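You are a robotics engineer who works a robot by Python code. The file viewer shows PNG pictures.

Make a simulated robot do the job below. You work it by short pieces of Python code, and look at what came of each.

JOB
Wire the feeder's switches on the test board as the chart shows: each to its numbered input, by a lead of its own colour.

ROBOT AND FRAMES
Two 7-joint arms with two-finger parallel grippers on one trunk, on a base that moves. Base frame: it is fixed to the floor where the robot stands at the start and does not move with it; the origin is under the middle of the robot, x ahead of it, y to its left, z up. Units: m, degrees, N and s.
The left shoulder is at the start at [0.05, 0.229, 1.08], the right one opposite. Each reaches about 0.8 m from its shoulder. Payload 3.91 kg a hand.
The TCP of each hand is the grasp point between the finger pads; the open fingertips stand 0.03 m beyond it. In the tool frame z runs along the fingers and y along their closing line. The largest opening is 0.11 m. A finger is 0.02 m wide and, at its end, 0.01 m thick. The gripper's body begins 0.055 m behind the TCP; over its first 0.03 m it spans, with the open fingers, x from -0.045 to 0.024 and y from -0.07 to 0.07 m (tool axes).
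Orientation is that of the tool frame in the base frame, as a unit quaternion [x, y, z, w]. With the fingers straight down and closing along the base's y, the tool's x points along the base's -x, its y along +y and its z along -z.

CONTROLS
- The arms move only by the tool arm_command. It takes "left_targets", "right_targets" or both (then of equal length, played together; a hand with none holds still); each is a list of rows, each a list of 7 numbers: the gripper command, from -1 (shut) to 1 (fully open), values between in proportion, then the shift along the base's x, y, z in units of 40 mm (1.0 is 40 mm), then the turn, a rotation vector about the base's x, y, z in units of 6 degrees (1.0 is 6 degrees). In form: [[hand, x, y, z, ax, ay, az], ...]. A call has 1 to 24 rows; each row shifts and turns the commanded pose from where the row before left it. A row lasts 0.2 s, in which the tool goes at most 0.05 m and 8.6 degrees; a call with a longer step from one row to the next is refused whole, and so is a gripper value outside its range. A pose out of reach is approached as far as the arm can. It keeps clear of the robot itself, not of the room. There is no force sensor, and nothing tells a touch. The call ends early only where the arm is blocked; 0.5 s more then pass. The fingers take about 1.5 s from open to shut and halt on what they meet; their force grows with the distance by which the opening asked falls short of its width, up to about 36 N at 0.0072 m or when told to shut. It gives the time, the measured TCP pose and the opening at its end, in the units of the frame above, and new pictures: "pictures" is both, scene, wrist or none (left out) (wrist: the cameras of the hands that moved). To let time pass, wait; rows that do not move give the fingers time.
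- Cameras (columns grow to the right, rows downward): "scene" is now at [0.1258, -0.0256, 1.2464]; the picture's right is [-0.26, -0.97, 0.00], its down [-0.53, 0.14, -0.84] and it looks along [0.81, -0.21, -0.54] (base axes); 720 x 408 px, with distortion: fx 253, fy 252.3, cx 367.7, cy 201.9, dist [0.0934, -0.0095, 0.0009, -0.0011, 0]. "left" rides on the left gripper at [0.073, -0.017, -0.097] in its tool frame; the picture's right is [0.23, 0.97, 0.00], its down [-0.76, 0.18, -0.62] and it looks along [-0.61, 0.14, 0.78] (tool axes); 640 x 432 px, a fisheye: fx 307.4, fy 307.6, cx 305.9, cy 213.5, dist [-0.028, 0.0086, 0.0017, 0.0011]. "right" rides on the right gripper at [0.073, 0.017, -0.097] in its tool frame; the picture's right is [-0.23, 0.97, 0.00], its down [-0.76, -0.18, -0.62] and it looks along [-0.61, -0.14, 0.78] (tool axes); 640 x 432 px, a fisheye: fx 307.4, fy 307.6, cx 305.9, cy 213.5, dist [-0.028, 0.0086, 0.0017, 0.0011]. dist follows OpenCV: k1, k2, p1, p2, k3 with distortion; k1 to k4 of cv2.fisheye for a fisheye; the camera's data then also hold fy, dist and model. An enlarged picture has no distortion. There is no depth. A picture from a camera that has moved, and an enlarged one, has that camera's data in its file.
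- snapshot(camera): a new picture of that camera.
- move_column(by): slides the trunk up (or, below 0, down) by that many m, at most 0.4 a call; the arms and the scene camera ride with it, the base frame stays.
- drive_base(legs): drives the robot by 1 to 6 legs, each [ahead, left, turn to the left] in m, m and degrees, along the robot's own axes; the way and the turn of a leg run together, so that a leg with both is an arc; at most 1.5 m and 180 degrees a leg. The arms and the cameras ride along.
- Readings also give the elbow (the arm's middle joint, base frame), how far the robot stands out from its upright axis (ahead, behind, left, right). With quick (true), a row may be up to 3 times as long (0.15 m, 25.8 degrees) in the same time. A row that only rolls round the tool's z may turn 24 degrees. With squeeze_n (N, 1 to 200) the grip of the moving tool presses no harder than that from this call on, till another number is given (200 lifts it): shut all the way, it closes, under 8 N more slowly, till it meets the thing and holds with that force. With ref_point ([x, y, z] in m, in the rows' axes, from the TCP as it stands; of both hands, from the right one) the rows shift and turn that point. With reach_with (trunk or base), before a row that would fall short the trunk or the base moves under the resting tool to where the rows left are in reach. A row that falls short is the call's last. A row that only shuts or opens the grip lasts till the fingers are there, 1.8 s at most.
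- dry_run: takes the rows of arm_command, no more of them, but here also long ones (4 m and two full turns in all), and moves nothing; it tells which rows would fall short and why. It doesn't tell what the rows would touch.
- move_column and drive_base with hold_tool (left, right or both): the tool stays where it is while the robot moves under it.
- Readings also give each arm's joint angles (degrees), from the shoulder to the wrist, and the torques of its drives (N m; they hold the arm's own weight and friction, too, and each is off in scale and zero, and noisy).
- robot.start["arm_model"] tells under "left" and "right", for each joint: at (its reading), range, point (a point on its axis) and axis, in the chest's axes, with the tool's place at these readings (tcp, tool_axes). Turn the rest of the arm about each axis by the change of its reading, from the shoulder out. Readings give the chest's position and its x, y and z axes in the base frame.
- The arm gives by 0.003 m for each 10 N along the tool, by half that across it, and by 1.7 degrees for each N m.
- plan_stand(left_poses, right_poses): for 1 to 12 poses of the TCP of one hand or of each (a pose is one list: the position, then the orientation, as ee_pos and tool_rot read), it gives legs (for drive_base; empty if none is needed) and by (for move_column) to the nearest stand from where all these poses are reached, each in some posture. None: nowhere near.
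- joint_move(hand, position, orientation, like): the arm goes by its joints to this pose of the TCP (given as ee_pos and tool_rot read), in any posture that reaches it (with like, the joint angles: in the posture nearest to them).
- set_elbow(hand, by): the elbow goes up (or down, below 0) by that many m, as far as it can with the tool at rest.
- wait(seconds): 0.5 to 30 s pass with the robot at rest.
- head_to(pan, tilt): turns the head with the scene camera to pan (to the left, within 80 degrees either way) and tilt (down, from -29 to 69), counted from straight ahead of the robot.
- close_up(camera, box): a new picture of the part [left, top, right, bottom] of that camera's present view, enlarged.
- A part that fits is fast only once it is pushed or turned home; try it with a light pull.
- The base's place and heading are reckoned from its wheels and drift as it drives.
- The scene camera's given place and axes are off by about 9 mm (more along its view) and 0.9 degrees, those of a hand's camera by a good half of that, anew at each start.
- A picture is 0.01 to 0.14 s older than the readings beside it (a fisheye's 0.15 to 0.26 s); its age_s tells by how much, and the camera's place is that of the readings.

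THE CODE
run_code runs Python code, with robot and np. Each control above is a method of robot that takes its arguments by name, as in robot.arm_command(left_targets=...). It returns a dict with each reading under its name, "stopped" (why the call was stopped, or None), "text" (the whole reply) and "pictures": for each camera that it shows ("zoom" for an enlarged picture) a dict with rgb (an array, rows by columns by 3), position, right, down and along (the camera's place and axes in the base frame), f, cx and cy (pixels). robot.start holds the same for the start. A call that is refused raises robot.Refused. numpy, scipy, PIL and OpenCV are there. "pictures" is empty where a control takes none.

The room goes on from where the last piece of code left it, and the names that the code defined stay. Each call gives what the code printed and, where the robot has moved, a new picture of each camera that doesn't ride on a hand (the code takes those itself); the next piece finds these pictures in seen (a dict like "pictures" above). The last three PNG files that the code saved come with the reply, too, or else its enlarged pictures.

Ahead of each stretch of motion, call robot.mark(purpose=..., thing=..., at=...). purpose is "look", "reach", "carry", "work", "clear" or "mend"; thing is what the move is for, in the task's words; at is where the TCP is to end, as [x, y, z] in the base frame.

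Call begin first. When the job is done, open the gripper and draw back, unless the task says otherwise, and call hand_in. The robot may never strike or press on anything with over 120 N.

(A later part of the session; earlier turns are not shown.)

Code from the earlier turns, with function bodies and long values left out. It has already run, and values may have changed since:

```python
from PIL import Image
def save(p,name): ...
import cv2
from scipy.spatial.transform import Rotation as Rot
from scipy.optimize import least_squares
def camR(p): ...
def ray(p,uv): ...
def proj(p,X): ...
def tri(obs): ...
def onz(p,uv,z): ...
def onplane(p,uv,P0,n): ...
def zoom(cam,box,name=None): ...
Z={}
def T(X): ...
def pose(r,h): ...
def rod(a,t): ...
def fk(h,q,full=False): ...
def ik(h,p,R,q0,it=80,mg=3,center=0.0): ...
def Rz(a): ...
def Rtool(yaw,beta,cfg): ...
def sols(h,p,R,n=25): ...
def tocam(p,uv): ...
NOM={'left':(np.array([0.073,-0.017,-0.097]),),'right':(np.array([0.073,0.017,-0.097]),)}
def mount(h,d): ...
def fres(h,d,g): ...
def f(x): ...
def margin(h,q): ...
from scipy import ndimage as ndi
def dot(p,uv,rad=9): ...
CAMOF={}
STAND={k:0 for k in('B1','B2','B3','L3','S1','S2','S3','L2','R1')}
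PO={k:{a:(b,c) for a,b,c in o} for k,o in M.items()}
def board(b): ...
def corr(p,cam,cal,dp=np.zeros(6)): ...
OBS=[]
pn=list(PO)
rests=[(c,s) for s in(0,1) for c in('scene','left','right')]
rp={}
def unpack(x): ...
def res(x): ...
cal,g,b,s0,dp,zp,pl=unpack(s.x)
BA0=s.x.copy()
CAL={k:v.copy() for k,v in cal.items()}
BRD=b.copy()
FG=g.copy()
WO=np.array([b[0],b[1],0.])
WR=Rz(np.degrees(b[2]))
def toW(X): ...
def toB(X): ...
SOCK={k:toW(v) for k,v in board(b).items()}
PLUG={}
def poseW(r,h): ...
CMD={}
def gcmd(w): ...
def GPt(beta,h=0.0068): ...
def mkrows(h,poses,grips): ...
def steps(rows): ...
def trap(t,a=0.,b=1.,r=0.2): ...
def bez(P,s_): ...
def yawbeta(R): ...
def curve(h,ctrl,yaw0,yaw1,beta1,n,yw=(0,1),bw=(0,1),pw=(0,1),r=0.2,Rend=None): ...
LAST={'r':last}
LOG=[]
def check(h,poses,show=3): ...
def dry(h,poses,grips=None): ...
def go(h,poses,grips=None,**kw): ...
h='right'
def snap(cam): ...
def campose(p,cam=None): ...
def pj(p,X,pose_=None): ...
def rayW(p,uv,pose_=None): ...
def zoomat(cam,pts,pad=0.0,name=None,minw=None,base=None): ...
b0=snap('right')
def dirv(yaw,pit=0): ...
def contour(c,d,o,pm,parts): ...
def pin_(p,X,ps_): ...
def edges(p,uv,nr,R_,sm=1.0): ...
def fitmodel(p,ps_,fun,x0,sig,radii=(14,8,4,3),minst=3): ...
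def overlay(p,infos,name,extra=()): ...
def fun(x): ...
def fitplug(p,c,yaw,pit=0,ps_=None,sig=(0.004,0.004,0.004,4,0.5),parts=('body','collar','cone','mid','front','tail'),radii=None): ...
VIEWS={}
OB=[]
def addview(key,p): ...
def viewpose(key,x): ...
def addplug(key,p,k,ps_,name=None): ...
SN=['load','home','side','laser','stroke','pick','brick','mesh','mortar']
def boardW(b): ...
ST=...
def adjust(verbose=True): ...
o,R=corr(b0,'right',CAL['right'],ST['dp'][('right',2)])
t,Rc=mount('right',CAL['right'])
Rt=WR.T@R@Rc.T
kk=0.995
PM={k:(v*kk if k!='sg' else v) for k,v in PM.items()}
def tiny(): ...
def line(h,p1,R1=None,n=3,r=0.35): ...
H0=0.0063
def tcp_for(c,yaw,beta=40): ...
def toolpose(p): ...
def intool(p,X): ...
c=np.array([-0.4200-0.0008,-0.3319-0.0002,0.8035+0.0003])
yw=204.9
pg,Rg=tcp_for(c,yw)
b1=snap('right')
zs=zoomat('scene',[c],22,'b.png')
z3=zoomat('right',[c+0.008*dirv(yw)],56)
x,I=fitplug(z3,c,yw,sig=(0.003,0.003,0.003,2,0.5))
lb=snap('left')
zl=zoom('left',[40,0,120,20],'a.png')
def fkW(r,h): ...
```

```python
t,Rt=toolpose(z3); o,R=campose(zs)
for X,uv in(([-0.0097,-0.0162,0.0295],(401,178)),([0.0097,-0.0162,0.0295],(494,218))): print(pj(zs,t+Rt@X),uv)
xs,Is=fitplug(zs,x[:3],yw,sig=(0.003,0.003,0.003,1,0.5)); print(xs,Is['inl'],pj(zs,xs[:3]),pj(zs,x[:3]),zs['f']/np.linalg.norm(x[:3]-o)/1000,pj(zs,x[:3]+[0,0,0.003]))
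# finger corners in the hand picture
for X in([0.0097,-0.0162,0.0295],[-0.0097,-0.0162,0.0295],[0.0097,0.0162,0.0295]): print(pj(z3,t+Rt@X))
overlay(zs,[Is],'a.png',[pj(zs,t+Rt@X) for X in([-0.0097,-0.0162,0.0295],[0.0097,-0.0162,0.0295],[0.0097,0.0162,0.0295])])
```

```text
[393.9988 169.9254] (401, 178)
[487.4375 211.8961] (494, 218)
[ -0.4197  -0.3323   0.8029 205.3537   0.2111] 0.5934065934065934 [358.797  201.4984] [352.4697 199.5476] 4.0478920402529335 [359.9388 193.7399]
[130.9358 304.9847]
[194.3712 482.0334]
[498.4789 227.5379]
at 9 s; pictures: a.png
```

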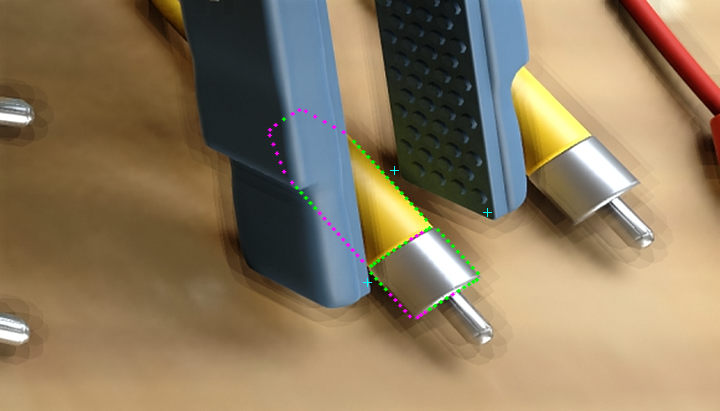

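```python
p1=CMD[h][0]+[0,0,0.0014]
r=go(h,[(p1,CMD[h][1]),(p1,CMD[h][1])],[gcmd(0.026),-1])
print(r['right_joint torques'])
z4=zoomat('right',[c+0.008*dirv(yw)],56)
x,I=fitplug(z4,x[:3],yw,sig=(0.003,0.003,0.003,2,0.5)); print(x,I['inl'],I['med'],'in tool',intool(z4,x[:3]),toolpose(z4)[0]); overlay(z4,[I],'a.png')
def carry(h,yaw0,yaw1,pend,n=20,lift=0.07,beta=40,Rend=None,back=0.10,yw=(0.08,0.9)):
    p0=CMD[h][0]
    return curve(h,[p0+[0,0,lift*1.3],pend+[-back,0,max(0.0,p0[2]+lift-pend[2])],pend],yaw0,yaw1,beta,n,yw=yw,Rend=Rend,r=0.15)
pe,Re=tcp_for(SOCK['mesh']-[0.031+0.03,0,0],-0.16); pe=pe+[0,0,0.0016]
ps=carry(h,yw,-0.16,pe,n=24); check(h,ps,2); dry(h,ps)
```

```text
t 9.5 stop None cmd [-0.4093 -0.3268  0.8277] err mm [0.2 3.  1.3] deg [-0.02  0.14 -0.16] w 0.0129 q [  87   53 -118  105  -81   97 -153] elb [-0.47 -0.48  1.12] cz 1.1386
[9.37, 0.75, 2.98, 0.62, -0.19, 0.03, 0.02]
[ -0.4195  -0.331    0.806  204.8169   0.0737] 0.8021978021978022 0.22273066293187574 in tool [-0.0053 -0.001   0.027 ] [-0.4079 -0.3245  0.83  ]
1 [-0.408 -0.327  0.838] [  85.   55. -113.  106.  -83.  101. -153.] elb [-0.47 -0.48  1.11] 
3 [-0.393 -0.332  0.863] [  86.   58. -109.  102.  -77.  103. -149.] elb [-0.48 -0.49  1.12] 
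5 [-0.363 -0.341  0.88 ] [  85.   60. -104.   92.  -67.  103. -139.] elb [-0.49 -0.5   1.12] 
7 [-0.328 -0.351  0.889] [  83.   62.  -99.   83.  -60.   99. -128.] elb [-0.5  -0.5   1.12] 
9 [-0.293 -0.361  0.893] [  80.   65.  -94.   77.  -54.   92. -114.] elb [-0.51 -0.51  1.11] 
11 [-0.258 -0.37   0.894] [ 76.  68. -89.  76. -52.  81. -98.] elb [-0.53 -0.52  1.11] 
13 [-0.222 -0.378  0.893] [ 72.  70. -85.  79. -53.  66. -80.] elb [-0.54 -0.52  1.1 ] 
15 [-0.187 -0.386  0.89 ] [ 70.  72. -83.  84. -62.  50. -55.] elb [-0.55 -0.53  1.1 ] 
17 [-0.151 -0.393  0.885] [ 72.  70. -86.  87. -85.  38. -17.] elb [-0.54 -0.52  1.1 ] 
19 [-0.115 -0.399  0.879] [  72.   64.  -86.   86. -114.   40.   26.] elb [-0.51 -0.51  1.09] 
21 [-0.086 -0.401  0.873] [  72.   57.  -85.   78. -118.   42.   33.] elb [-0.49 -0.49  1.08] 
23 [-0.076 -0.401  0.87 ] [  71.   56.  -84.   75. -117.   42.   31.] elb [-0.48 -0.48  1.08] 
steps (np.float64(0.0183), np.float64(11.84)) 24
every row is in reach
at 10 s; pictures: scene, a.png
```

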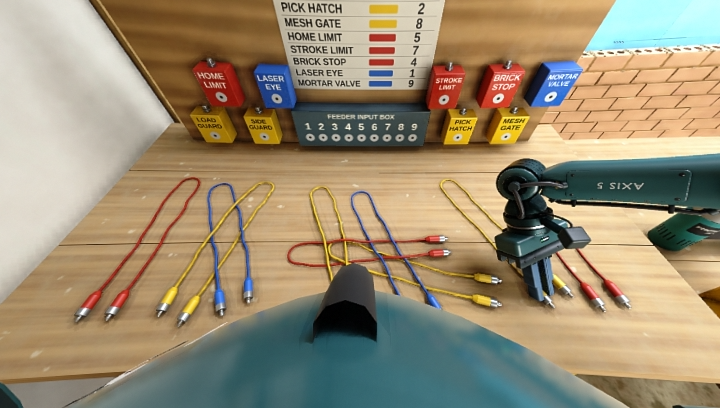

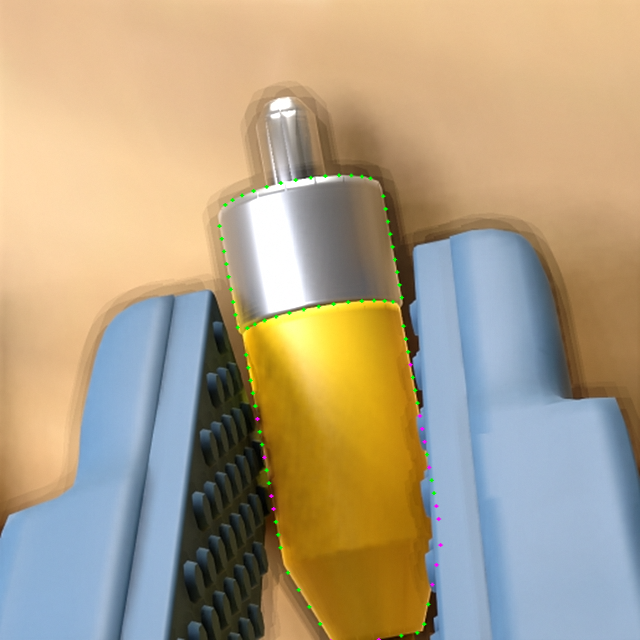

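```python
robot.mark(purpose='carry',thing='yellow plug to the MESH GATE socket',at=list(toB(pe+[0.04,0,0])))
r=go(h,ps); print(r['right_joint torques'])
b2=snap('right'); save(b2,'a.png')
t,Rt=toolpose(b2); cp=t+Rt@[-0.0053,-0.001,0.027]
z5=zoomat('right',[cp+[0.008,0,0]],56,base=b2)
x,I=fitplug(z5,cp,0,sig=(0.003,0.003,0.003,2,3)); print(x,I['inl'],I['med'],'in tool',intool(z5,x[:3]),toolpose(z5)[0]); overlay(z5,[I],'b.png')
z6=zoomat('right',[SOCK['mesh']],53,'c.png',base=b2); print(pj(z6,SOCK['mesh']))
```

```text
t 14.7 stop None cmd [-0.0761 -0.4012  0.87  ] err mm [-0.7  0.9 -0.6] deg [-0.18  0.08 -0.09] w 0.0127 q [  94   53 -120   76 -108   30   41] elb [-0.46 -0.48  1.14] cz 1.1375
[15.15, -0.23, 5.43, -0.94, -0.28, -0.35, 0.03]
[-0.0636 -0.4011  0.8458  0.5112 -1.5846] 0.5054945054945055 0.6219954395632616 in tool [-0.0057 -0.0001  0.0273] [-0.0767 -0.4011  0.8704]
[333.555  360.5341]
at 15 s; pictures: scene, a.png, b.png, c.png
```

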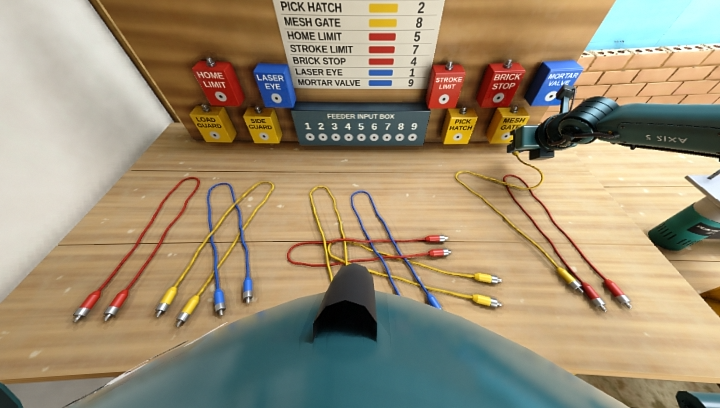

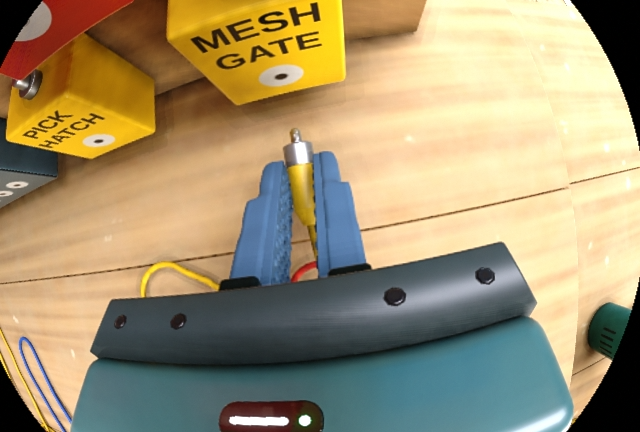

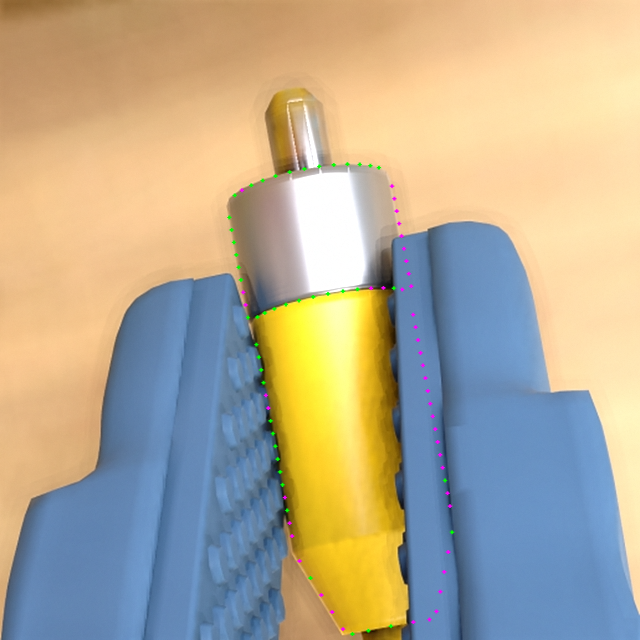

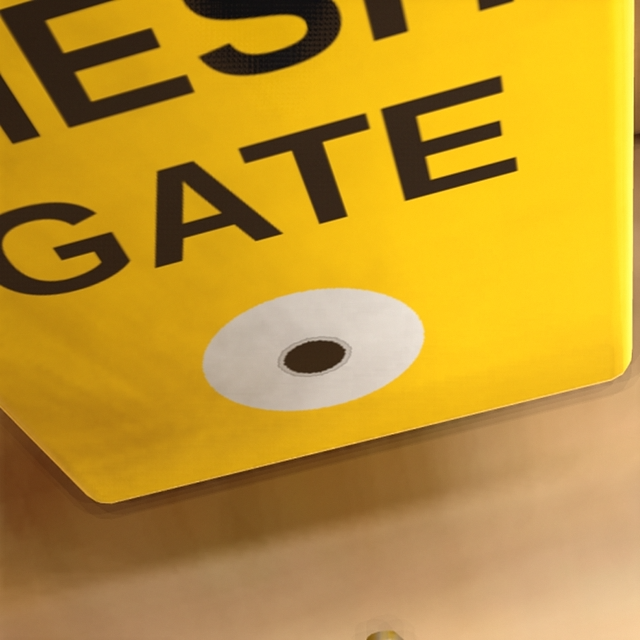

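```python
def occluded(P,o,t,Rt,w,mg=0.0008):
    Pl=(P-t)@Rt; ol=(o-t)@Rt; bad=np.zeros(len(P),bool); d=Pl-ol
    for sgn in(-1,1):
        ys=sorted([sgn*(w/2-mg),sgn*(w/2+0.012)]); lo=np.array([-0.0097-mg,ys[0],-0.06]); hi=np.array([0.0097+mg,ys[1],0.0295+mg])
        t1=(lo-ol)/d; t2=(hi-ol)/d; a=np.minimum(t1,t2).max(1); b_=np.maximum(t1,t2).min(1); bad|=(a<b_)&(a<1.03)
    return bad
def fithand(p,c,yaw,pit=0,w=0.0129,sig=(0.002,0.002,0.002,0.3,4),parts=('body','collar','cone','mid','front','tail'),radii=(20,12,6,4,3)):
    ps_=campose(p); t,Rt=toolpose(p); x=np.r_[c,yaw,pit]; x0=x.copy()
    for rad in(radii[:2],radii[1:]):
        keep=~occluded(contour(x[:3],dirv(x[3],x[4]),ps_[0],PM,parts)[0],ps_[0],t,Rt,w)
        def fun(y):
            P,Tn,tag=contour(y[:3],dirv(y[3],y[4]),ps_[0],PM,parts); return P[keep],Tn[keep],np.array(tag)[keep]
        x,I=fitmodel(p,ps_,fun,np.r_[x[:3],x0[3:]],sig,radii=rad)
    return x,I
RING=dict(R=0.011,r=0.003)
def ringpts(c,R_,n=48,yaw=0.):
    a=np.linspace(0,2*np.pi,n,endpoint=False); e=dirv(yaw+90); k=np.array([0,0,1.])
    return c+R_*(np.cos(a)[:,None]*e+np.sin(a)[:,None]*k),-np.sin(a)[:,None]*e+np.cos(a)[:,None]*k,['ring']*n
def fitring(p,c,sig=0.003,radii=(25,14,6,3,3),keep=None):
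    ps_=campose(p); keep=np.ones(48,bool) if keep is None else keep
    def fun(x):
        P,Tn,tag=ringpts(x,RING['R'],yaw=np.degrees(ST['b'][2])); return P[keep],Tn[keep],tag
    return fitmodel(p,ps_,fun,c,[sig]*3,radii=radii)
for rep in range(2):
    x,I=fithand(z5,cp,-0.3); print('plug',x,I['inl'],I['med'],'in tool',intool(z5,x[:3]))
    xr,Ir=fitring(z6,SOCK['mesh']); print('ring',xr,Ir['inl'],Ir['med'],'in tool',intool(z6,xr),SOCK['mesh'],toolpose(z6)[0])
    if rep==0:
        r=robot.wait(seconds=0.5); LAST['r']=r; print(r['clock'],poseW(r,h)[0]); b2=snap('right'); z5=zoomat('right',[cp+[0.008,0,0]],56,base=b2); z6=zoomat('right',[SOCK['mesh']],53,base=b2)
overlay(z5,[I],'a.png'); overlay(z6,[Ir],'b.png')
zs=zoom('scene',[440,100,640,320],'c.png')
```

```text
plug [-0.0635 -0.401   0.8455  0.0875 -0.9679] 0.8888888888888888 0.24311468854725138 in tool [-0.0058 -0.0002  0.0276]
ring [-0.0088 -0.4011  0.8599] 1.0 0.16195422693762324 in tool [ 0.0454 -0.0002  0.0516] [-0.0025 -0.4013  0.8458] [-0.0767 -0.4011  0.8704]
15.2 [-0.077  -0.4003  0.8695]
plug [-0.0637 -0.401   0.8458  0.0918 -0.9656] 0.8888888888888888 0.17743244229187266 in tool [-0.0058 -0.0002  0.0274]
ring [-0.0094 -0.4014  0.8602] 1.0 0.12564182514574807 in tool [0.0451 0.0001 0.0512] [-0.0025 -0.4013  0.8458] [-0.0768 -0.4011  0.8705]
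at 15 s; pictures: scene, a.png, b.png, c.png
```

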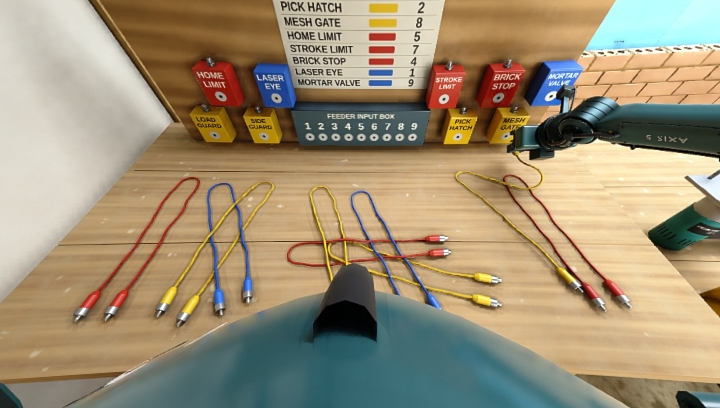

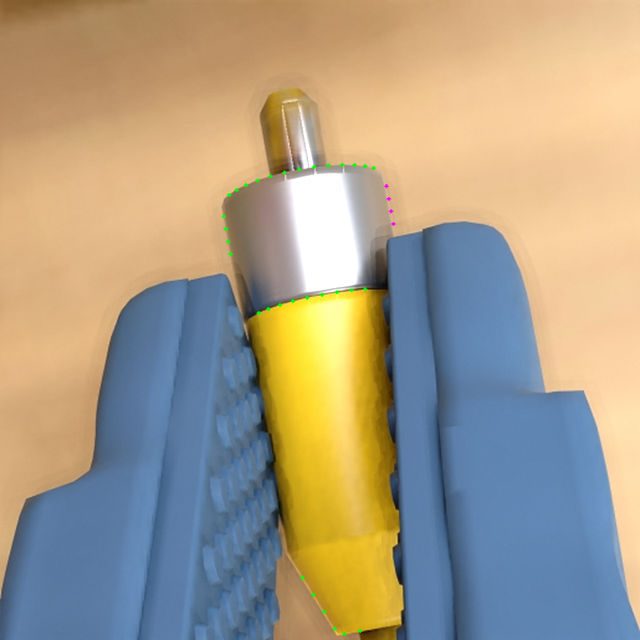

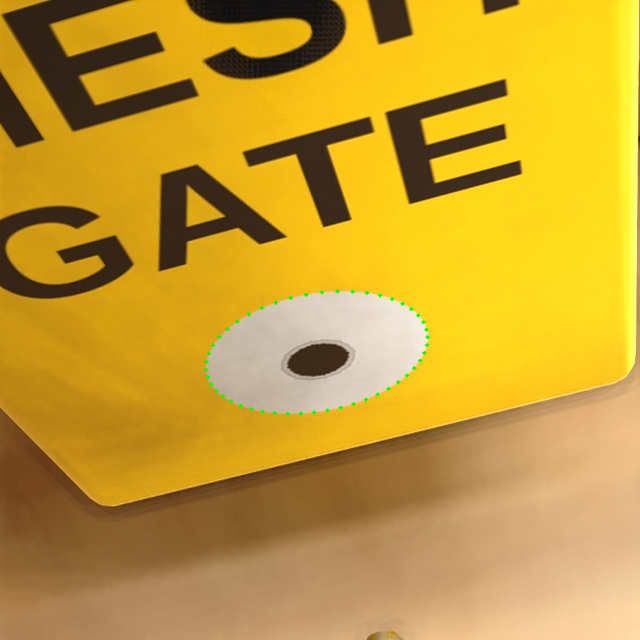

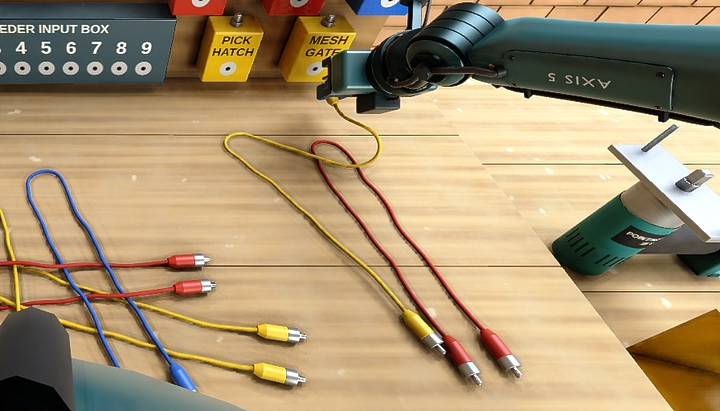

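```python
RING['R']=0.012
def addring(key,p,n,keep=None,**kw):
    x,I=fitring(p,SOCK[n],keep=keep,**kw); o,R=campose(p); c_=(x-o)@R; D=np.linalg.norm(c_)
    if I['inl']>0.8: OB.append((addview(key,p),n,c_/D,0.0003,D if D<0.25 else None))
    return x,I
for n in('mesh','pick','9','8'):
    z_=zoomat('right',[SOCK[n]],53 if n in('mesh','pick') else 25,base=b2); x_,I_=addring(('right',3),z_,n,radii=(20,12,6,3,3)); print(n,x_,SOCK[n],I_['inl'],I_['med'])
s=adjust(); print((ST['dp'][('right',3)]*1000).round(1))
xr,Ir=fitring(z6,SOCK['mesh']); x,I=fithand(z5,cp,-0.3); print(xr,x,intool(z5,x[:3]))
tip=x[:3]+dirv(x[3],x[4])*PM['sg']; print('tip',tip,'diff',(xr-tip)*1000)
lb=snap('left'); zl=zoomat('left',[tip,xr],14,'a.png',base=lb); print(pj(zl,[tip,xr]),zl['f'])
```

```text
mesh [-0.0028 -0.3998  0.848 ] [-0.0025 -0.4013  0.8458] 1.0 0.12540237869793375
pick [-0.003  -0.2699  0.8486] [-0.0021 -0.2708  0.8458] 1.0 0.11489380614480543
9 [-0.0023 -0.1415  0.8475] [-0.0019 -0.1443  0.8458] 1.0 0.2714508338918167
8 [-0.0029 -0.1079  0.8489] [-0.0018 -0.1082  0.8458] 0.625 0.17644215505683225
rms 0.58 max 5.5
{'left': array([ 0.0043, -0.0001,  0.0011,  0.0021,  0.0011, -0.0036]), 'right': array([ 0.0032,  0.0014, -0.0017,  0.0001,  0.0049,  0.0027]), 'scene': array([ 0.0059,  0.0032, -0.0072,  0.0012,  0.0052,  0.003 ])} [0.0004 0.0097 0.0294]
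board [-0.0024  0.0004 -0.0019  0.8478  0.9579  0.0361  0.0001  0.401   0.3358  0.2706  0.2055 -0.2055 -0.2705 -0.3357 -0.4007 -0.4558] 
 sd [0.0008 0.0006 0.0014 0.0014 0.0012 0.0001 0.0001 0.0007 0.0006 0.0005 0.0004 0.0004 0.0004 0.0005 0.0006 0.0007]
zp 0.8050433370770292 0.001264239354476739 k [0.9977 1.0002] [0.0021 0.0031]
[-0.1 -0.2 -0.8 -0.6  0.4 -1.3]
[-0.003  -0.3999  0.8485] [-0.0638 -0.401   0.8463  0.0947 -1.0038] [-0.0056 -0.0001  0.0269]
tip [-0.0329 -0.401   0.8457] diff [29.8357  1.1283  2.7914]
[[331.2275 280.1839]
 [371.7273 387.6834]] 2100.5
at 15 s; pictures: a.png
```

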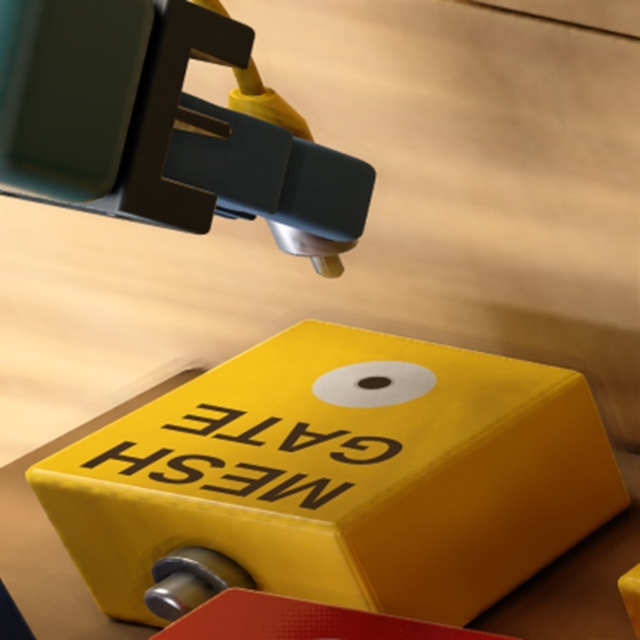

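```python
p1=CMD[h][0]+np.array([29.8-3,1.1,2.4])/1000
ps=line(h,p1,Rtool(-0.16,40,2),3); r=go(h,ps+[ps[-1]]); print(r['right_joint torques'])
def keepring(gap):
    a=np.linspace(0,360,48,endpoint=False); return np.abs(a-270)>(25 if gap>-0.004 else 60)
INH=np.array([-0.0056,-0.0001,0.0269])
def measure(h,n,gap=0.003,show=True,pit0=0.):
    b_=snap(h); t,Rt=toolpose(b_); cp=t+Rt@INH; y0,b0_=yawbeta(Rt)
    zp_=zoomat(h,[cp+[0.008,0,0]],56,base=b_); x,I=fithand(zp_,cp,y0,pit0)
    zr=zoomat(h,[SOCK[n]],53,base=b_); xr,Ir=fitring(zr,SOCK[n],keep=keepring(gap))
    tip=x[:3]+dirv(x[3],x[4])*PM['sg']
    print('plug in tool',(intool(zp_,x[:3])*1000).round(1),'yaw,pit',x[3:].round(1),'inl',round(I['inl'],2),'| ring',xr,round(Ir['inl'],2),round(Ir['med'],2),'in tool',(intool(zr,xr)*1000).round(2),'| hole-tip mm',((xr-tip)*1000).round(2))
    if show: overlay(zp_,[I],'a.png'); overlay(zr,[Ir],'b.png')
    return dict(x=x,xr=xr,tip=tip,d=xr-tip,zp=zp_,zr=zr,I=I,Ir=Ir,b=b_,inh=intool(zp_,x[:3]),rt=intool(zr,xr))
m=measure(h,'mesh')
zl=zoomat('left',[m['tip'],m['xr']],14,'c.png'); print(pj(zl,[m['tip'],m['xr']]),[(pj(zl,m['tip']+e*0.001)-pj(zl,m['tip'])).round(1) for e in np.eye(3)])
```

```text
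t 16.4 stop None cmd [-0.0493 -0.4001  0.8724] err mm [-0.9  2.6  0.6] deg [-0.17  0.2  -0.21] w 0.0127 q [  92   48 -118   67 -100   29   33] elb [-0.44 -0.46  1.14] cz 1.1375
[15.64, 0.5, 5.09, -0.76, -0.33, -0.45, 0.02]
plug in tool [-5.6 -0.1 27. ] yaw,pit [ 0.  -0.9] inl 0.97 | ring [-0.0021 -0.3976  0.8484] 1.0 0.09 in tool [20.31  0.55 48.36] | hole-tip mm [ 2.6  -0.82  0.76]
[[344.908  318.748 ]
 [342.6059 329.2824]] [array([1.6, 3.8]), array([4.8, 0.9]), array([-3.4,  2. ])]
at 16 s; pictures: scene, a.png, b.png, c.png
```

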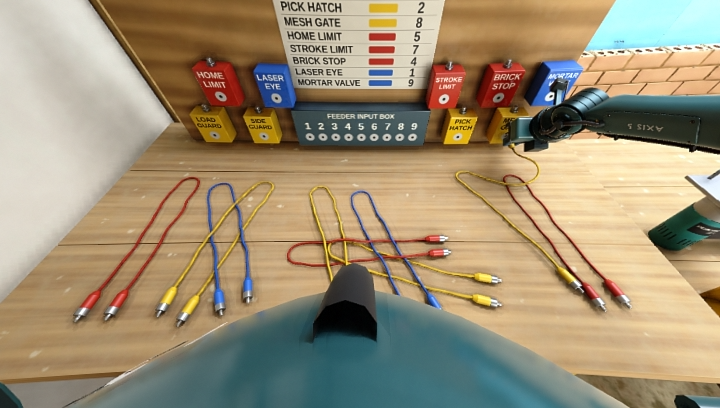

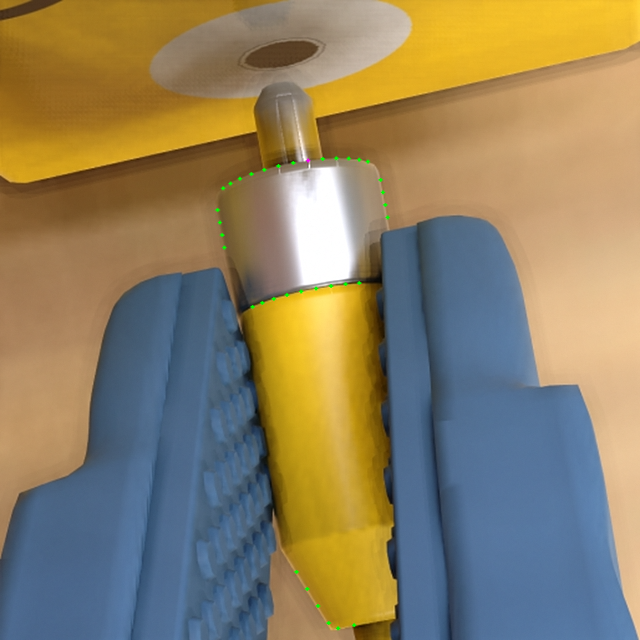

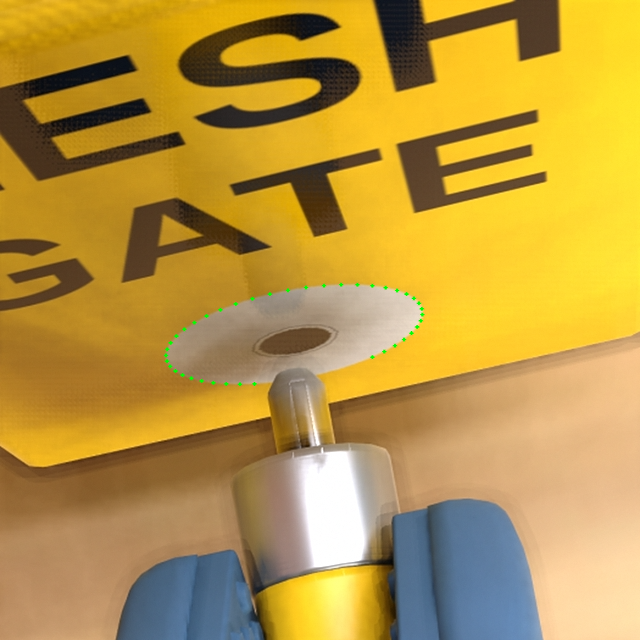

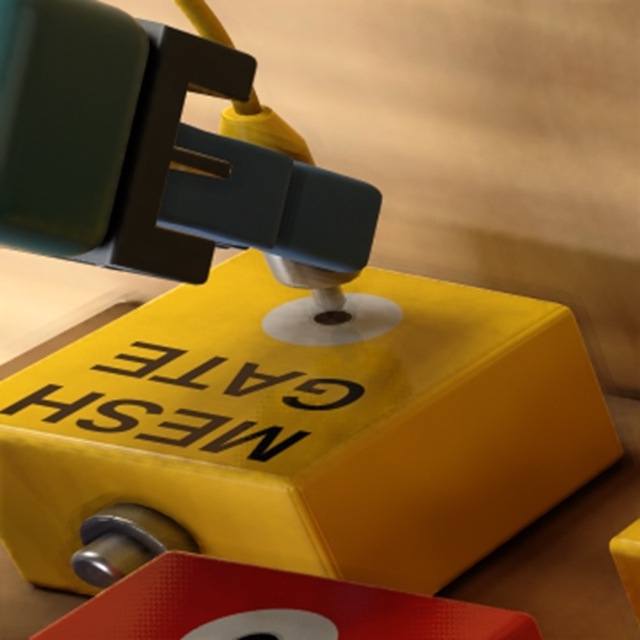

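```python
robot.mark(purpose='work',thing='press the yellow plug into the MESH GATE socket',at=list(toB(CMD[h][0]+[0.014,0,0])))
p0,R_=CMD[h]; d=m['d']; off=np.array([0,d[1],d[2]*0.8]); seat=d[0]+PM['s1']
ps=[(p0+off+[u_,0,0],R_) for u_ in(0.001,0.005,0.009,seat,seat+0.002,seat+0.002)]
r=go(h,ps); print(r['right_joint torques'])
def seated(h,n,show=True):
    b_=snap(h); t,Rt=toolpose(b_); cp=t+Rt@INH; y0,b0_=yawbeta(Rt)
    zp_=zoomat(h,[cp+[0.012,0,0]],56,base=b_); x,I=fithand(zp_,cp,y0,0)
    a=np.linspace(0,360,48,endpoint=False); xr,Ir=fitring(zp_,cp+[0.0214,0,0],keep=np.abs(a-270)>60,radii=(20,12,6,3,3))
    face=x[:3]+dirv(x[3],x[4])*(PM['sg']-PM['s1'])
    print('plug in tool',(intool(zp_,x[:3])*1000).round(1),'yaw,pit',x[3:].round(1),'inl',round(I['inl'],2),'| ring',xr,round(Ir['inl'],2),round(Ir['med'],2),'in tool',(intool(zp_,xr)*1000).round(2),'| ring-face mm',((xr-face)*1000).round(2))
    if show: overlay(zp_,[I,Ir],'a.png')
    return dict(x=x,xr=xr,d=xr-face,zp=zp_,I=I,Ir=Ir,b=b_,inh=intool(zp_,x[:3]),rt=intool(zp_,xr))
m2=seated(h,'mesh')
zl=zoomat('left',[m['tip'],m['xr']],14,'c.png')
```

```text
t 17.8 stop None cmd [-0.035  -0.4009  0.873 ] err mm [-5.1  2.8  0.3] deg [-0.01  0.64  0.14] w 0.0127 q [  91   46 -117   63  -96   30   28] elb [-0.43 -0.45  1.13] cz 1.1371
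[17.29, -0.87, 5.86, -2.97, -0.63, -1.25, 0.08]
plug in tool [-5.5 -0.2 27.1] yaw,pit [ 0.3 -3.1] inl 0.84 | ring [-0.0077 -0.3992  0.8521] 0.29 0.73 in tool [11.21 -0.32 37.46] | ring-face mm [-1.81  0.    3.82]
at 18 s; pictures: scene, a.png, c.png
```

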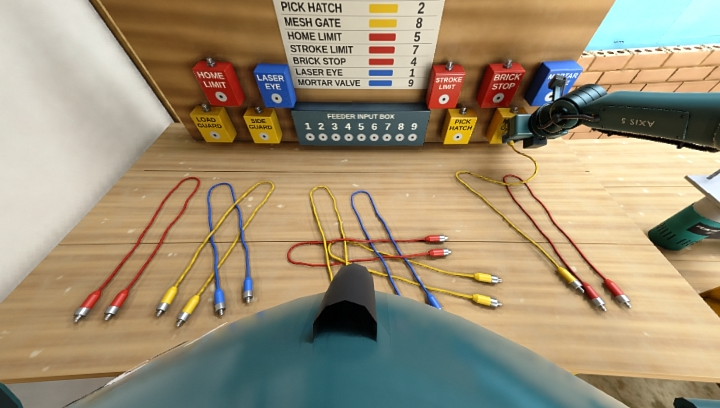

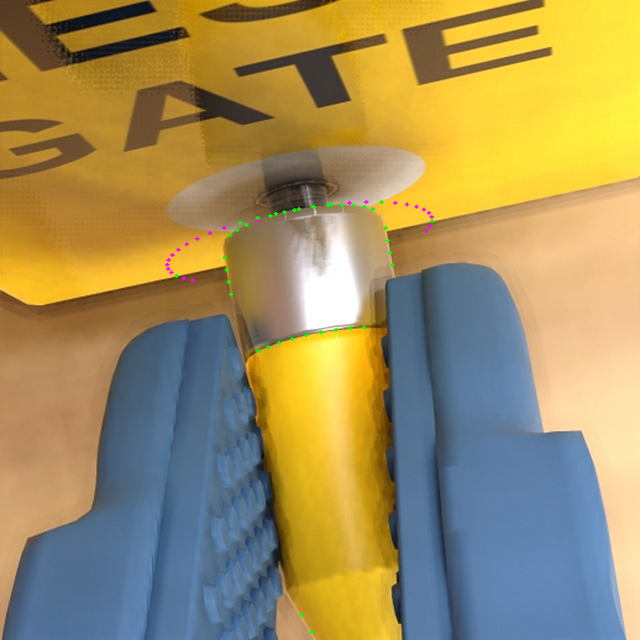

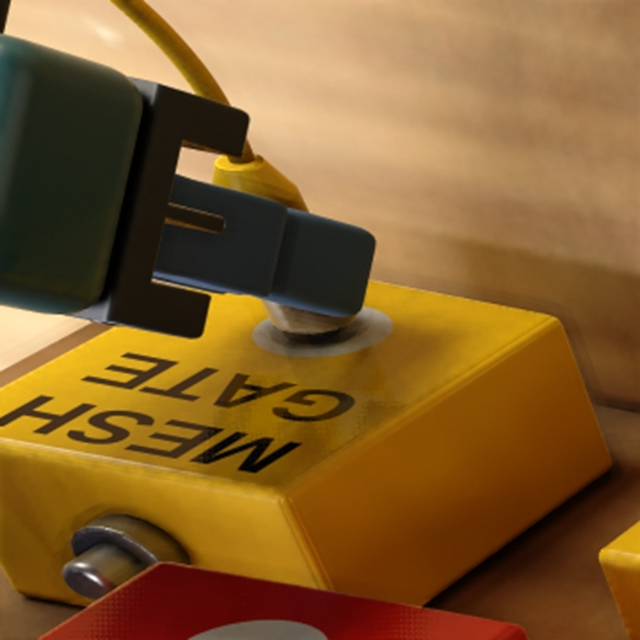

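```python
def seated(h,n,show=True,b_=None):
    b_=b_ or snap(h); t,Rt=toolpose(b_); cp=t+Rt@INH; y0,b0_=yawbeta(Rt)
    zp_=zoomat(h,[cp+[0.010,0,0]],58,base=b_); x,I=fithand(zp_,cp,y0,0)
    a=np.linspace(0,360,48,endpoint=False); face=x[:3]+dirv(x[3],x[4])*(PM['sg']-PM['s1']); best=None
    for g_ in(0,0.0015,0.003,0.005,0.007):
        xr,Ir=fitring(zp_,face+[g_,0,0],keep=np.abs(a-270)>60,radii=(10,6,3,3),sig=0.002)
        if best is None or Ir['inl']>best[1]['inl']: best=(xr,Ir)
        if Ir['inl']>0.95: break
    xr,Ir=best
    print('plug in tool',(intool(zp_,x[:3])*1000).round(1),'yaw,pit',x[3:].round(1),'inl',round(I['inl'],2),'| ring',xr,round(Ir['inl'],2),round(Ir['med'],2),'in tool',(intool(zp_,xr)*1000).round(2),'| ring-face mm',((xr-face)*1000).round(2))
    if show: overlay(zp_,[I,Ir],'a.png')
    return dict(x=x,xr=xr,d=xr-face,zp=zp_,I=I,Ir=Ir,b=b_,inh=intool(zp_,x[:3]),rt=intool(zp_,xr))
m2=seated(h,'mesh')
def force(h,r1,r0):
    q=r1[h+'_joint angles']; p,R,P,A=fk(h,q,True); X=p+R@INH; J=np.cross(A,X-P); dt=np.array(r1[h+'_joint torques'])-r0[h+'_joint torques']; w=1/np.array([.5,.5,.35,.35,.1,.1,.05])
    F=np.linalg.lstsq(J*w[:,None],dt*w,rcond=None)[0]; return F.round(1),(J@F-dt).round(2)
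print(force(h,LOG[-1][3],LOG[-2][3])); print(force(h,LOG[1][3],LOG[0][3]))
```

```text
plug in tool [-5.4 -0.2 26.8] yaw,pit [ 0.3 -3.4] inl 0.92 | ring [-0.0019 -0.3992  0.8484] 1.0 0.06 in tool [13.38 -0.24 44.  ] | ring-face mm [ 4.12 -0.06 -0.14]
(array([ 7.8, -1.4, -1.5]), array([-0.33,  0.97,  0.08,  0.72, -0.1 , -0.08, -0.07]))
(array([-1.2,  0.7, -7.7]), array([ 0.55,  0.35, -0.26,  0.  ,  0.02, -0.03, -0.03]))
at 18 s; pictures: a.png
```

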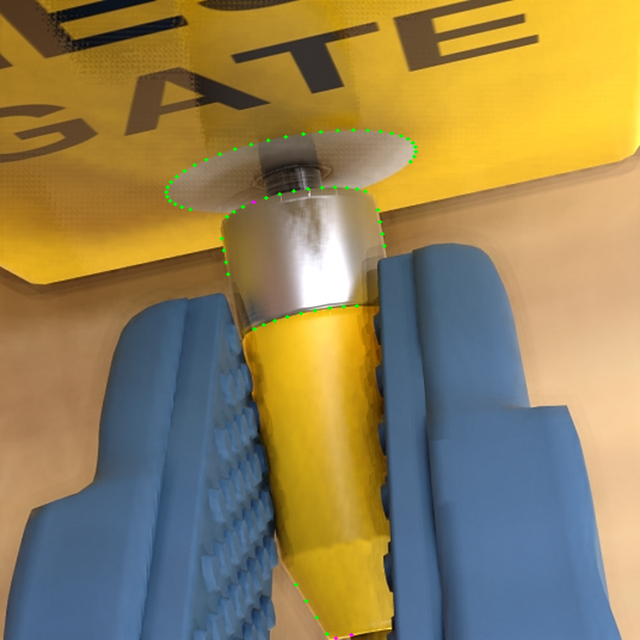

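```python
p0,R_=CMD[h]
ps=[(p0+[u_,0,u_*0.1],R_) for u_ in(0.003,0.006,0.008,0.008)]
r=go(h,ps); print(r['right_joint torques'],force(h,r,LOG[-3][3]))
m3=seated(h,'mesh')
```

```text
t 18.7 stop None cmd [-0.027  -0.4009  0.8738] err mm [-9.8  1.7 -0.9] deg [-0.04  1.49  0.06] w 0.0127 q [  90   45 -116   61  -93   31   25] elb [-0.43 -0.45  1.13] cz 1.1382
[21.66, -1.35, 7.54, -4.63, -1.09, -2.37, 0.11] (array([12.5, -2.6,  2.5]), array([-0.76,  1.51,  0.43,  0.8 , -0.06, -0.11, -0.1 ]))
plug in tool [-1.8  0.4 22.1] yaw,pit [0.1 7.8] inl 0.66 | ring [-0.     -0.3999  0.8635] 0.29 1.12 in tool [22.49  1.04 30.65] | ring-face mm [ 3.12 -0.71  5.59]
at 19 s; pictures: scene, a.png
```

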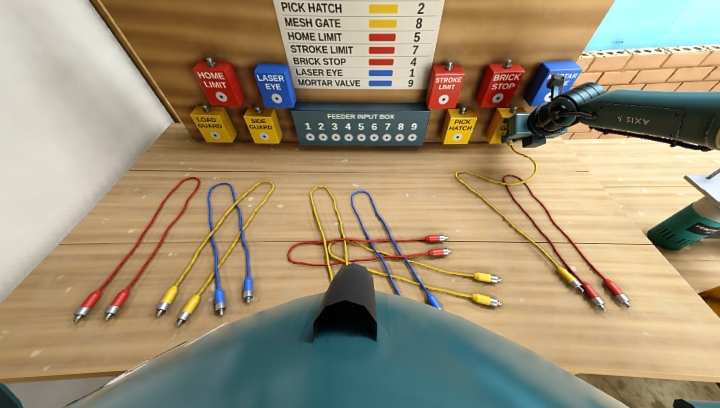

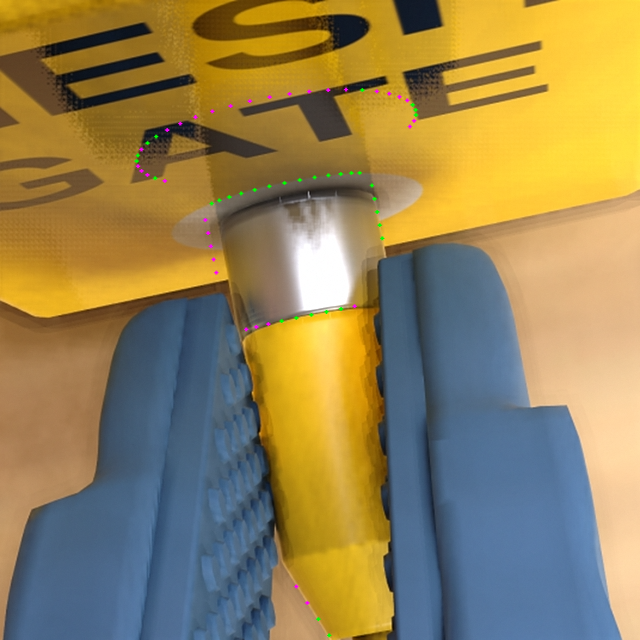

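```python
def seated(h,n,show=True,inh=None,name='a.png'):
    b_=snap(h); t,Rt=toolpose(b_); cp=t+Rt@(INH if inh is None else inh); y0,b0_=yawbeta(Rt)
    zp_=zoomat(h,[cp+[0.010,0,0]],58,base=b_)
    x,I=fithand(zp_,cp,y0,0,sig=(0.002,0.0005,0.0004,0.3,1),parts=('collar','mid','cone','tail'),radii=(16,8,4,3,3))
    a=np.linspace(0,360,48,endpoint=False); face=x[:3]+dirv(x[3],x[4])*(PM['sg']-PM['s1']); best=None
    for g_ in(0,0.001,0.002,0.003,0.004,0.0055,0.007):
        xr,Ir=fitring(zp_,face+[g_,0,0],keep=(np.abs(a-270)>65),radii=(7,4,3,3),sig=0.001)
        if best is None or Ir['inl']>best[1]['inl']: best=(xr,Ir)
        if Ir['inl']>0.9: break
    xr,Ir=best
    print('plug in tool',(intool(zp_,x[:3])*1000).round(1),'yaw,pit',x[3:].round(1),'inl',round(I['inl'],2),'| ring',xr,round(Ir['inl'],2),round(Ir['med'],2),'in tool',(intool(zp_,xr)*1000).round(2),'| ring-face mm',((xr-face)*1000).round(2))
    if show: overlay(zp_,[I,Ir],name)
    return dict(x=x,xr=xr,d=xr-face,zp=zp_,I=I,Ir=Ir,b=b_,inh=intool(zp_,x[:3]),rt=intool(zp_,xr))
m3=seated(h,'mesh')
p0,R_=CMD[h]; pn_=p0+[-0.0095,0,-0.0008]
ps=[(p0+[-0.004,0,-0.0003],R_),(pn_,R_),(pn_+[-0.004,0,0],R_),(pn_+[-0.004,0,0],R_)]
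robot.mark(purpose='work',thing='light pull on the yellow plug in MESH GATE',at=list(toB(ps[-1][0])))
r=go(h,ps); print(r['right_joint torques'],force(h,r,LOG[-4][3]))
m4=seated(h,'mesh',name='b.png')
```

```text
plug in tool [-5.8 -0.2 27.4] yaw,pit [ 0.1 -1.3] inl 0.78 | ring [-0.0028 -0.3987  0.8484] 1.0 0.17 in tool [10.85 -0.24 40.7 ] | ring-face mm [-0.05 -0.06  0.47]
t 19.6 stop None cmd [-0.0405 -0.4009  0.873 ] err mm [ 3.3  1.8 -0.5] deg [-0.17 -0.17  0.01] w 0.0127 q [  91   46 -117   64  -98   29   30] elb [-0.44 -0.45  1.13] cz 1.1367
[15.17, 0.45, 4.39, -1.0, 0.05, 0.06, -0.06] (array([-3.9,  0.2,  0.6]), array([-0.28,  0.55,  0.13,  0.78, -0.22, -0.03,  0.08]))
plug in tool [-6.1 -0.3 27.7] yaw,pit [ 0.1 -0.3] inl 0.91 | ring [-0.0043 -0.4     0.8486] 1.0 0.21 in tool [10.55 -0.31 40.96] | ring-face mm [-0.1  -0.12  0.69]
at 20 s; pictures: scene, a.png, b.png
```

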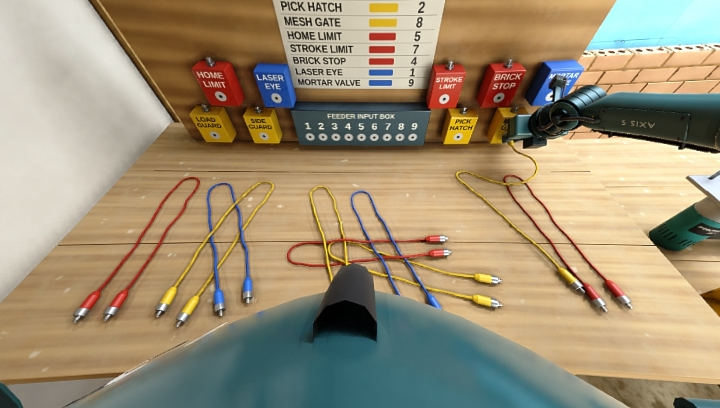

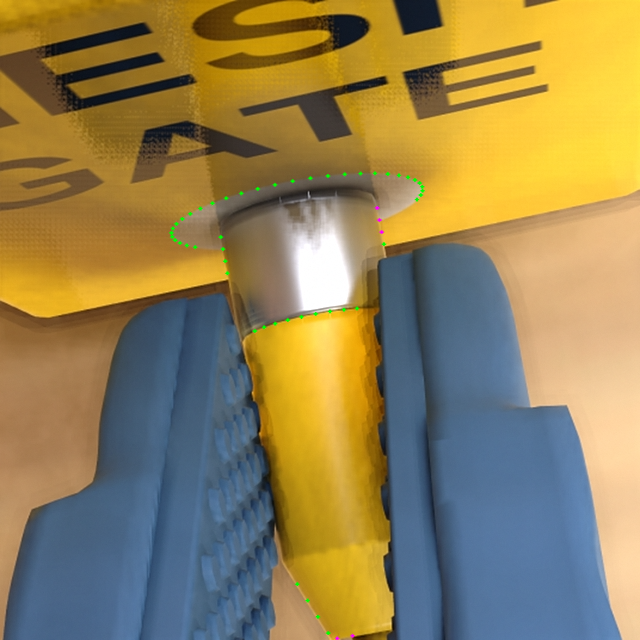

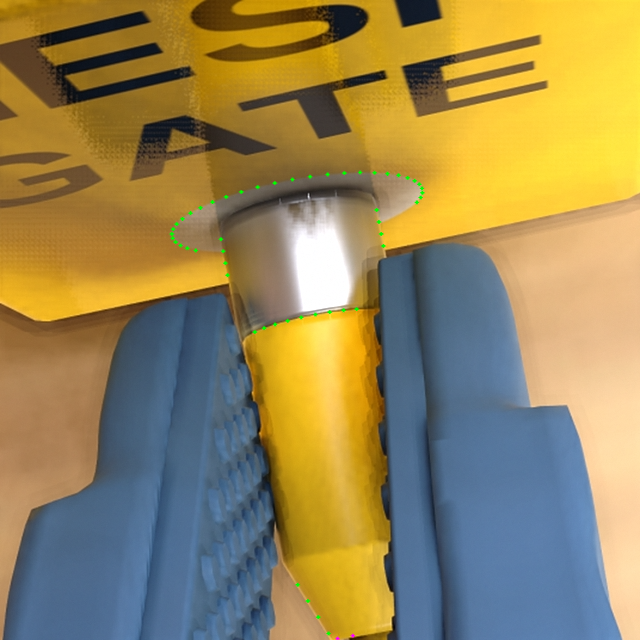

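```python
COL={'y':lambda hsv:(hsv[...,0]>19)&(hsv[...,0]<33)&(hsv[...,1]>165)&(hsv[...,2]>70),
     'r':lambda hsv:((hsv[...,0]<7)|(hsv[...,0]>170))&(hsv[...,1]>140)&(hsv[...,2]>50),
     'b':lambda hsv:(hsv[...,0]>102)&(hsv[...,0]<120)&(hsv[...,1]>150)&(hsv[...,2]>90)}
def ortho(p,u0,u1,v0,v1,res=0.0005,z=None,ps_=None):
    z=ST['zp'] if z is None else z; us=np.arange(u1,u0,-res); vs=np.arange(v1,v0,-res); UU,VV=np.meshgrid(us,vs,indexing='ij'); X=np.dstack([UU,VV,0*UU+z])
    uv=(pin_(p,X,ps_ or campose(p)) if 'model' not in p else pj(p,X.reshape(-1,3)).reshape(X.shape[:2]+(2,))).astype(np.float32)
    return cv2.remap(p['rgb'],uv[...,0],uv[...,1],cv2.INTER_LINEAR),us,vs
def findplug(p,col,c,rad=0.06,verbose=False):
    res=0.0005; im,us,vs=ortho(p,c[0]-rad,c[0]+rad,c[1]-rad,c[1]+rad,res); m=COL[col](cv2.cvtColor(im,cv2.COLOR_RGB2HSV)).astype(np.uint8)
    m=cv2.morphologyEx(m,cv2.MORPH_CLOSE,cv2.getStructuringElement(cv2.MORPH_ELLIPSE,(5,5))); m=cv2.morphologyEx(m,cv2.MORPH_OPEN,cv2.getStructuringElement(cv2.MORPH_ELLIPSE,(19,19))); lab,n=ndi.label(m); out=[]
    for i in range(1,n+1):
        yy,xx=np.nonzero(lab==i)
        if len(yy)<600: continue
        P=np.c_[us[yy],vs[xx]]; mu=P.mean(0); ev=np.linalg.eigh(np.cov(P.T))[1][:,1]; y0=np.degrees(np.arctan2(ev[1],ev[0])); best=None
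        for y_ in(y0,y0+180,y0+12,y0+192,y0-12,y0+168):
            x,I=fitplug(p,np.r_[mu,ST['zp']]+dirv(y_)*0.002,y_,sig=(0.003,0.003,0.0003,8,1))
            if best is None or I['inl']-0.1*I['med']>best[1]['inl']-0.1*best[1]['med']: best=(x,I)
        best[0][3]%=360; out.append(best)
    return sorted(out,key=lambda o:np.linalg.norm(o[0][:2]-c[:2]))
def relocate(keys,cam='scene',pad=30,name='a.png',rad=0.06):
    b_=snap(cam); z_=zoomat(cam,[PLUG[k][0] for k in keys],pad,base=b_); infos=[]
    for k in keys:
        o=findplug(z_,k[0],PLUG[k][0],rad)
        if o and o[0][1]['inl']>0.6:
            x,I=o[0]; print(k,x[:3],x[3:].round(1),'inl',round(I['inl'],2),'moved mm',((x[:2]-PLUG[k][0][:2])*1000).round(1)); PLUG[k]=(x[:3].copy(),x[3]); infos.append(I)
        else: print(k,'not found',[(a[0],a[1]['inl']) for a in o])
    overlay(z_,infos,name); return z_
for k in PLUG: PLUG[k]=(np.r_[ST['pt'][k],ST['zp']],PLUG[k][1])
z_=relocate(['yH','rE','rF'],pad=25)
```

```text
yH [-0.3904 -0.3952  0.805 ] [203.7   0.5] inl 0.81 moved mm [ 10.7 -23.4]
rE not found [(array([-0.4199, -0.416 ,  0.8051,  9.4092,  0.3197]), 0.4945054945054945), (array([ -0.411 ,  -0.4578,   0.805 , 168.2313,   4.6922]), 0.43956043956043955)]
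rF not found [(array([-0.4057, -0.4587,  0.805 ,  3.9504, -0.6408]), 0.4725274725274725), (array([-0.4199, -0.416 ,  0.8051,  9.4301,  0.3284]), 0.4945054945054945)]
at 20 s; pictures: a.png
```

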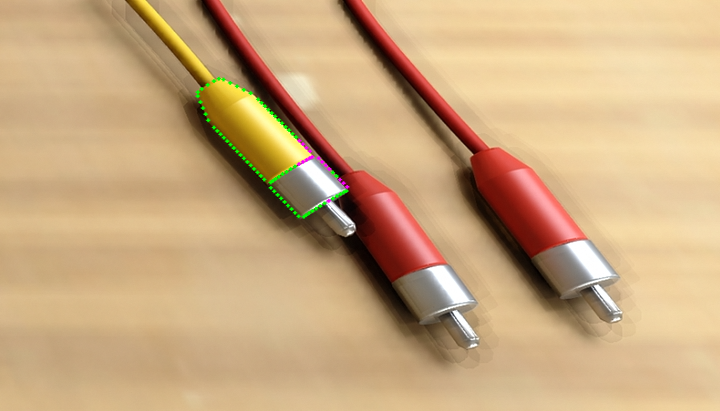

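```python
def topview(p,c,rad=0.05,z=None,grasp=None,name='a.png',sc=600):
    res=2*rad/sc; im,us,vs=ortho(p,c[0]-rad,c[0]+rad,c[1]-rad,c[1]+rad,res,z); im=np.ascontiguousarray(im)
    px=lambda X:(int(round((vs[0]-X[1])/res)),int(round((us[0]-X[0])/res)))
    st_=0.01 if rad<0.08 else 0.05
    for u_ in np.arange(np.ceil((c[0]-rad)/st_)*st_,c[0]+rad,st_): y=px((u_,0))[1]; cv2.line(im,(0,y),(12,y),(0,0,0)); cv2.putText(im,'%.2f'%u_,(14,y+4),0,0.38,(0,0,0))
    for v_ in np.arange(np.ceil((c[1]-rad)/st_)*st_,c[1]+rad,st_): x=px((0,v_))[0]; cv2.line(im,(x,0),(x,12),(0,0,0)); cv2.putText(im,'%.2f'%v_,(x-18,24),0,0.38,(0,0,0))
    for (cc,yaw,w) in grasp or []:
        d,e=dirv(yaw),dirv(yaw+90)
        for sg_ in(-1,1):
            q=[cc+d*a+e*sg_*b_ for a,b_ in((-0.008,w/2),(0.009,w/2),(0.009,w/2+0.01),(-0.008,w/2+0.01))]; cv2.polylines(im,[np.array([px(X) for X in q])],True,(0,160,0),1)
    Image.fromarray(im).save(name)
c,yw=PLUG['yH']; topview(z_,c,0.05,z=ST['zp']-0.0055,grasp=[(c,yw,0.022)])
zl=zoom('left',[30,0,130,30]); zl['cam']='left'; topview(zl,c,0.05,z=ST['zp']-0.0055,grasp=[(c,yw,0.022)],name='b.png')
```

```text
at 20 s; pictures: a.png, b.png
```

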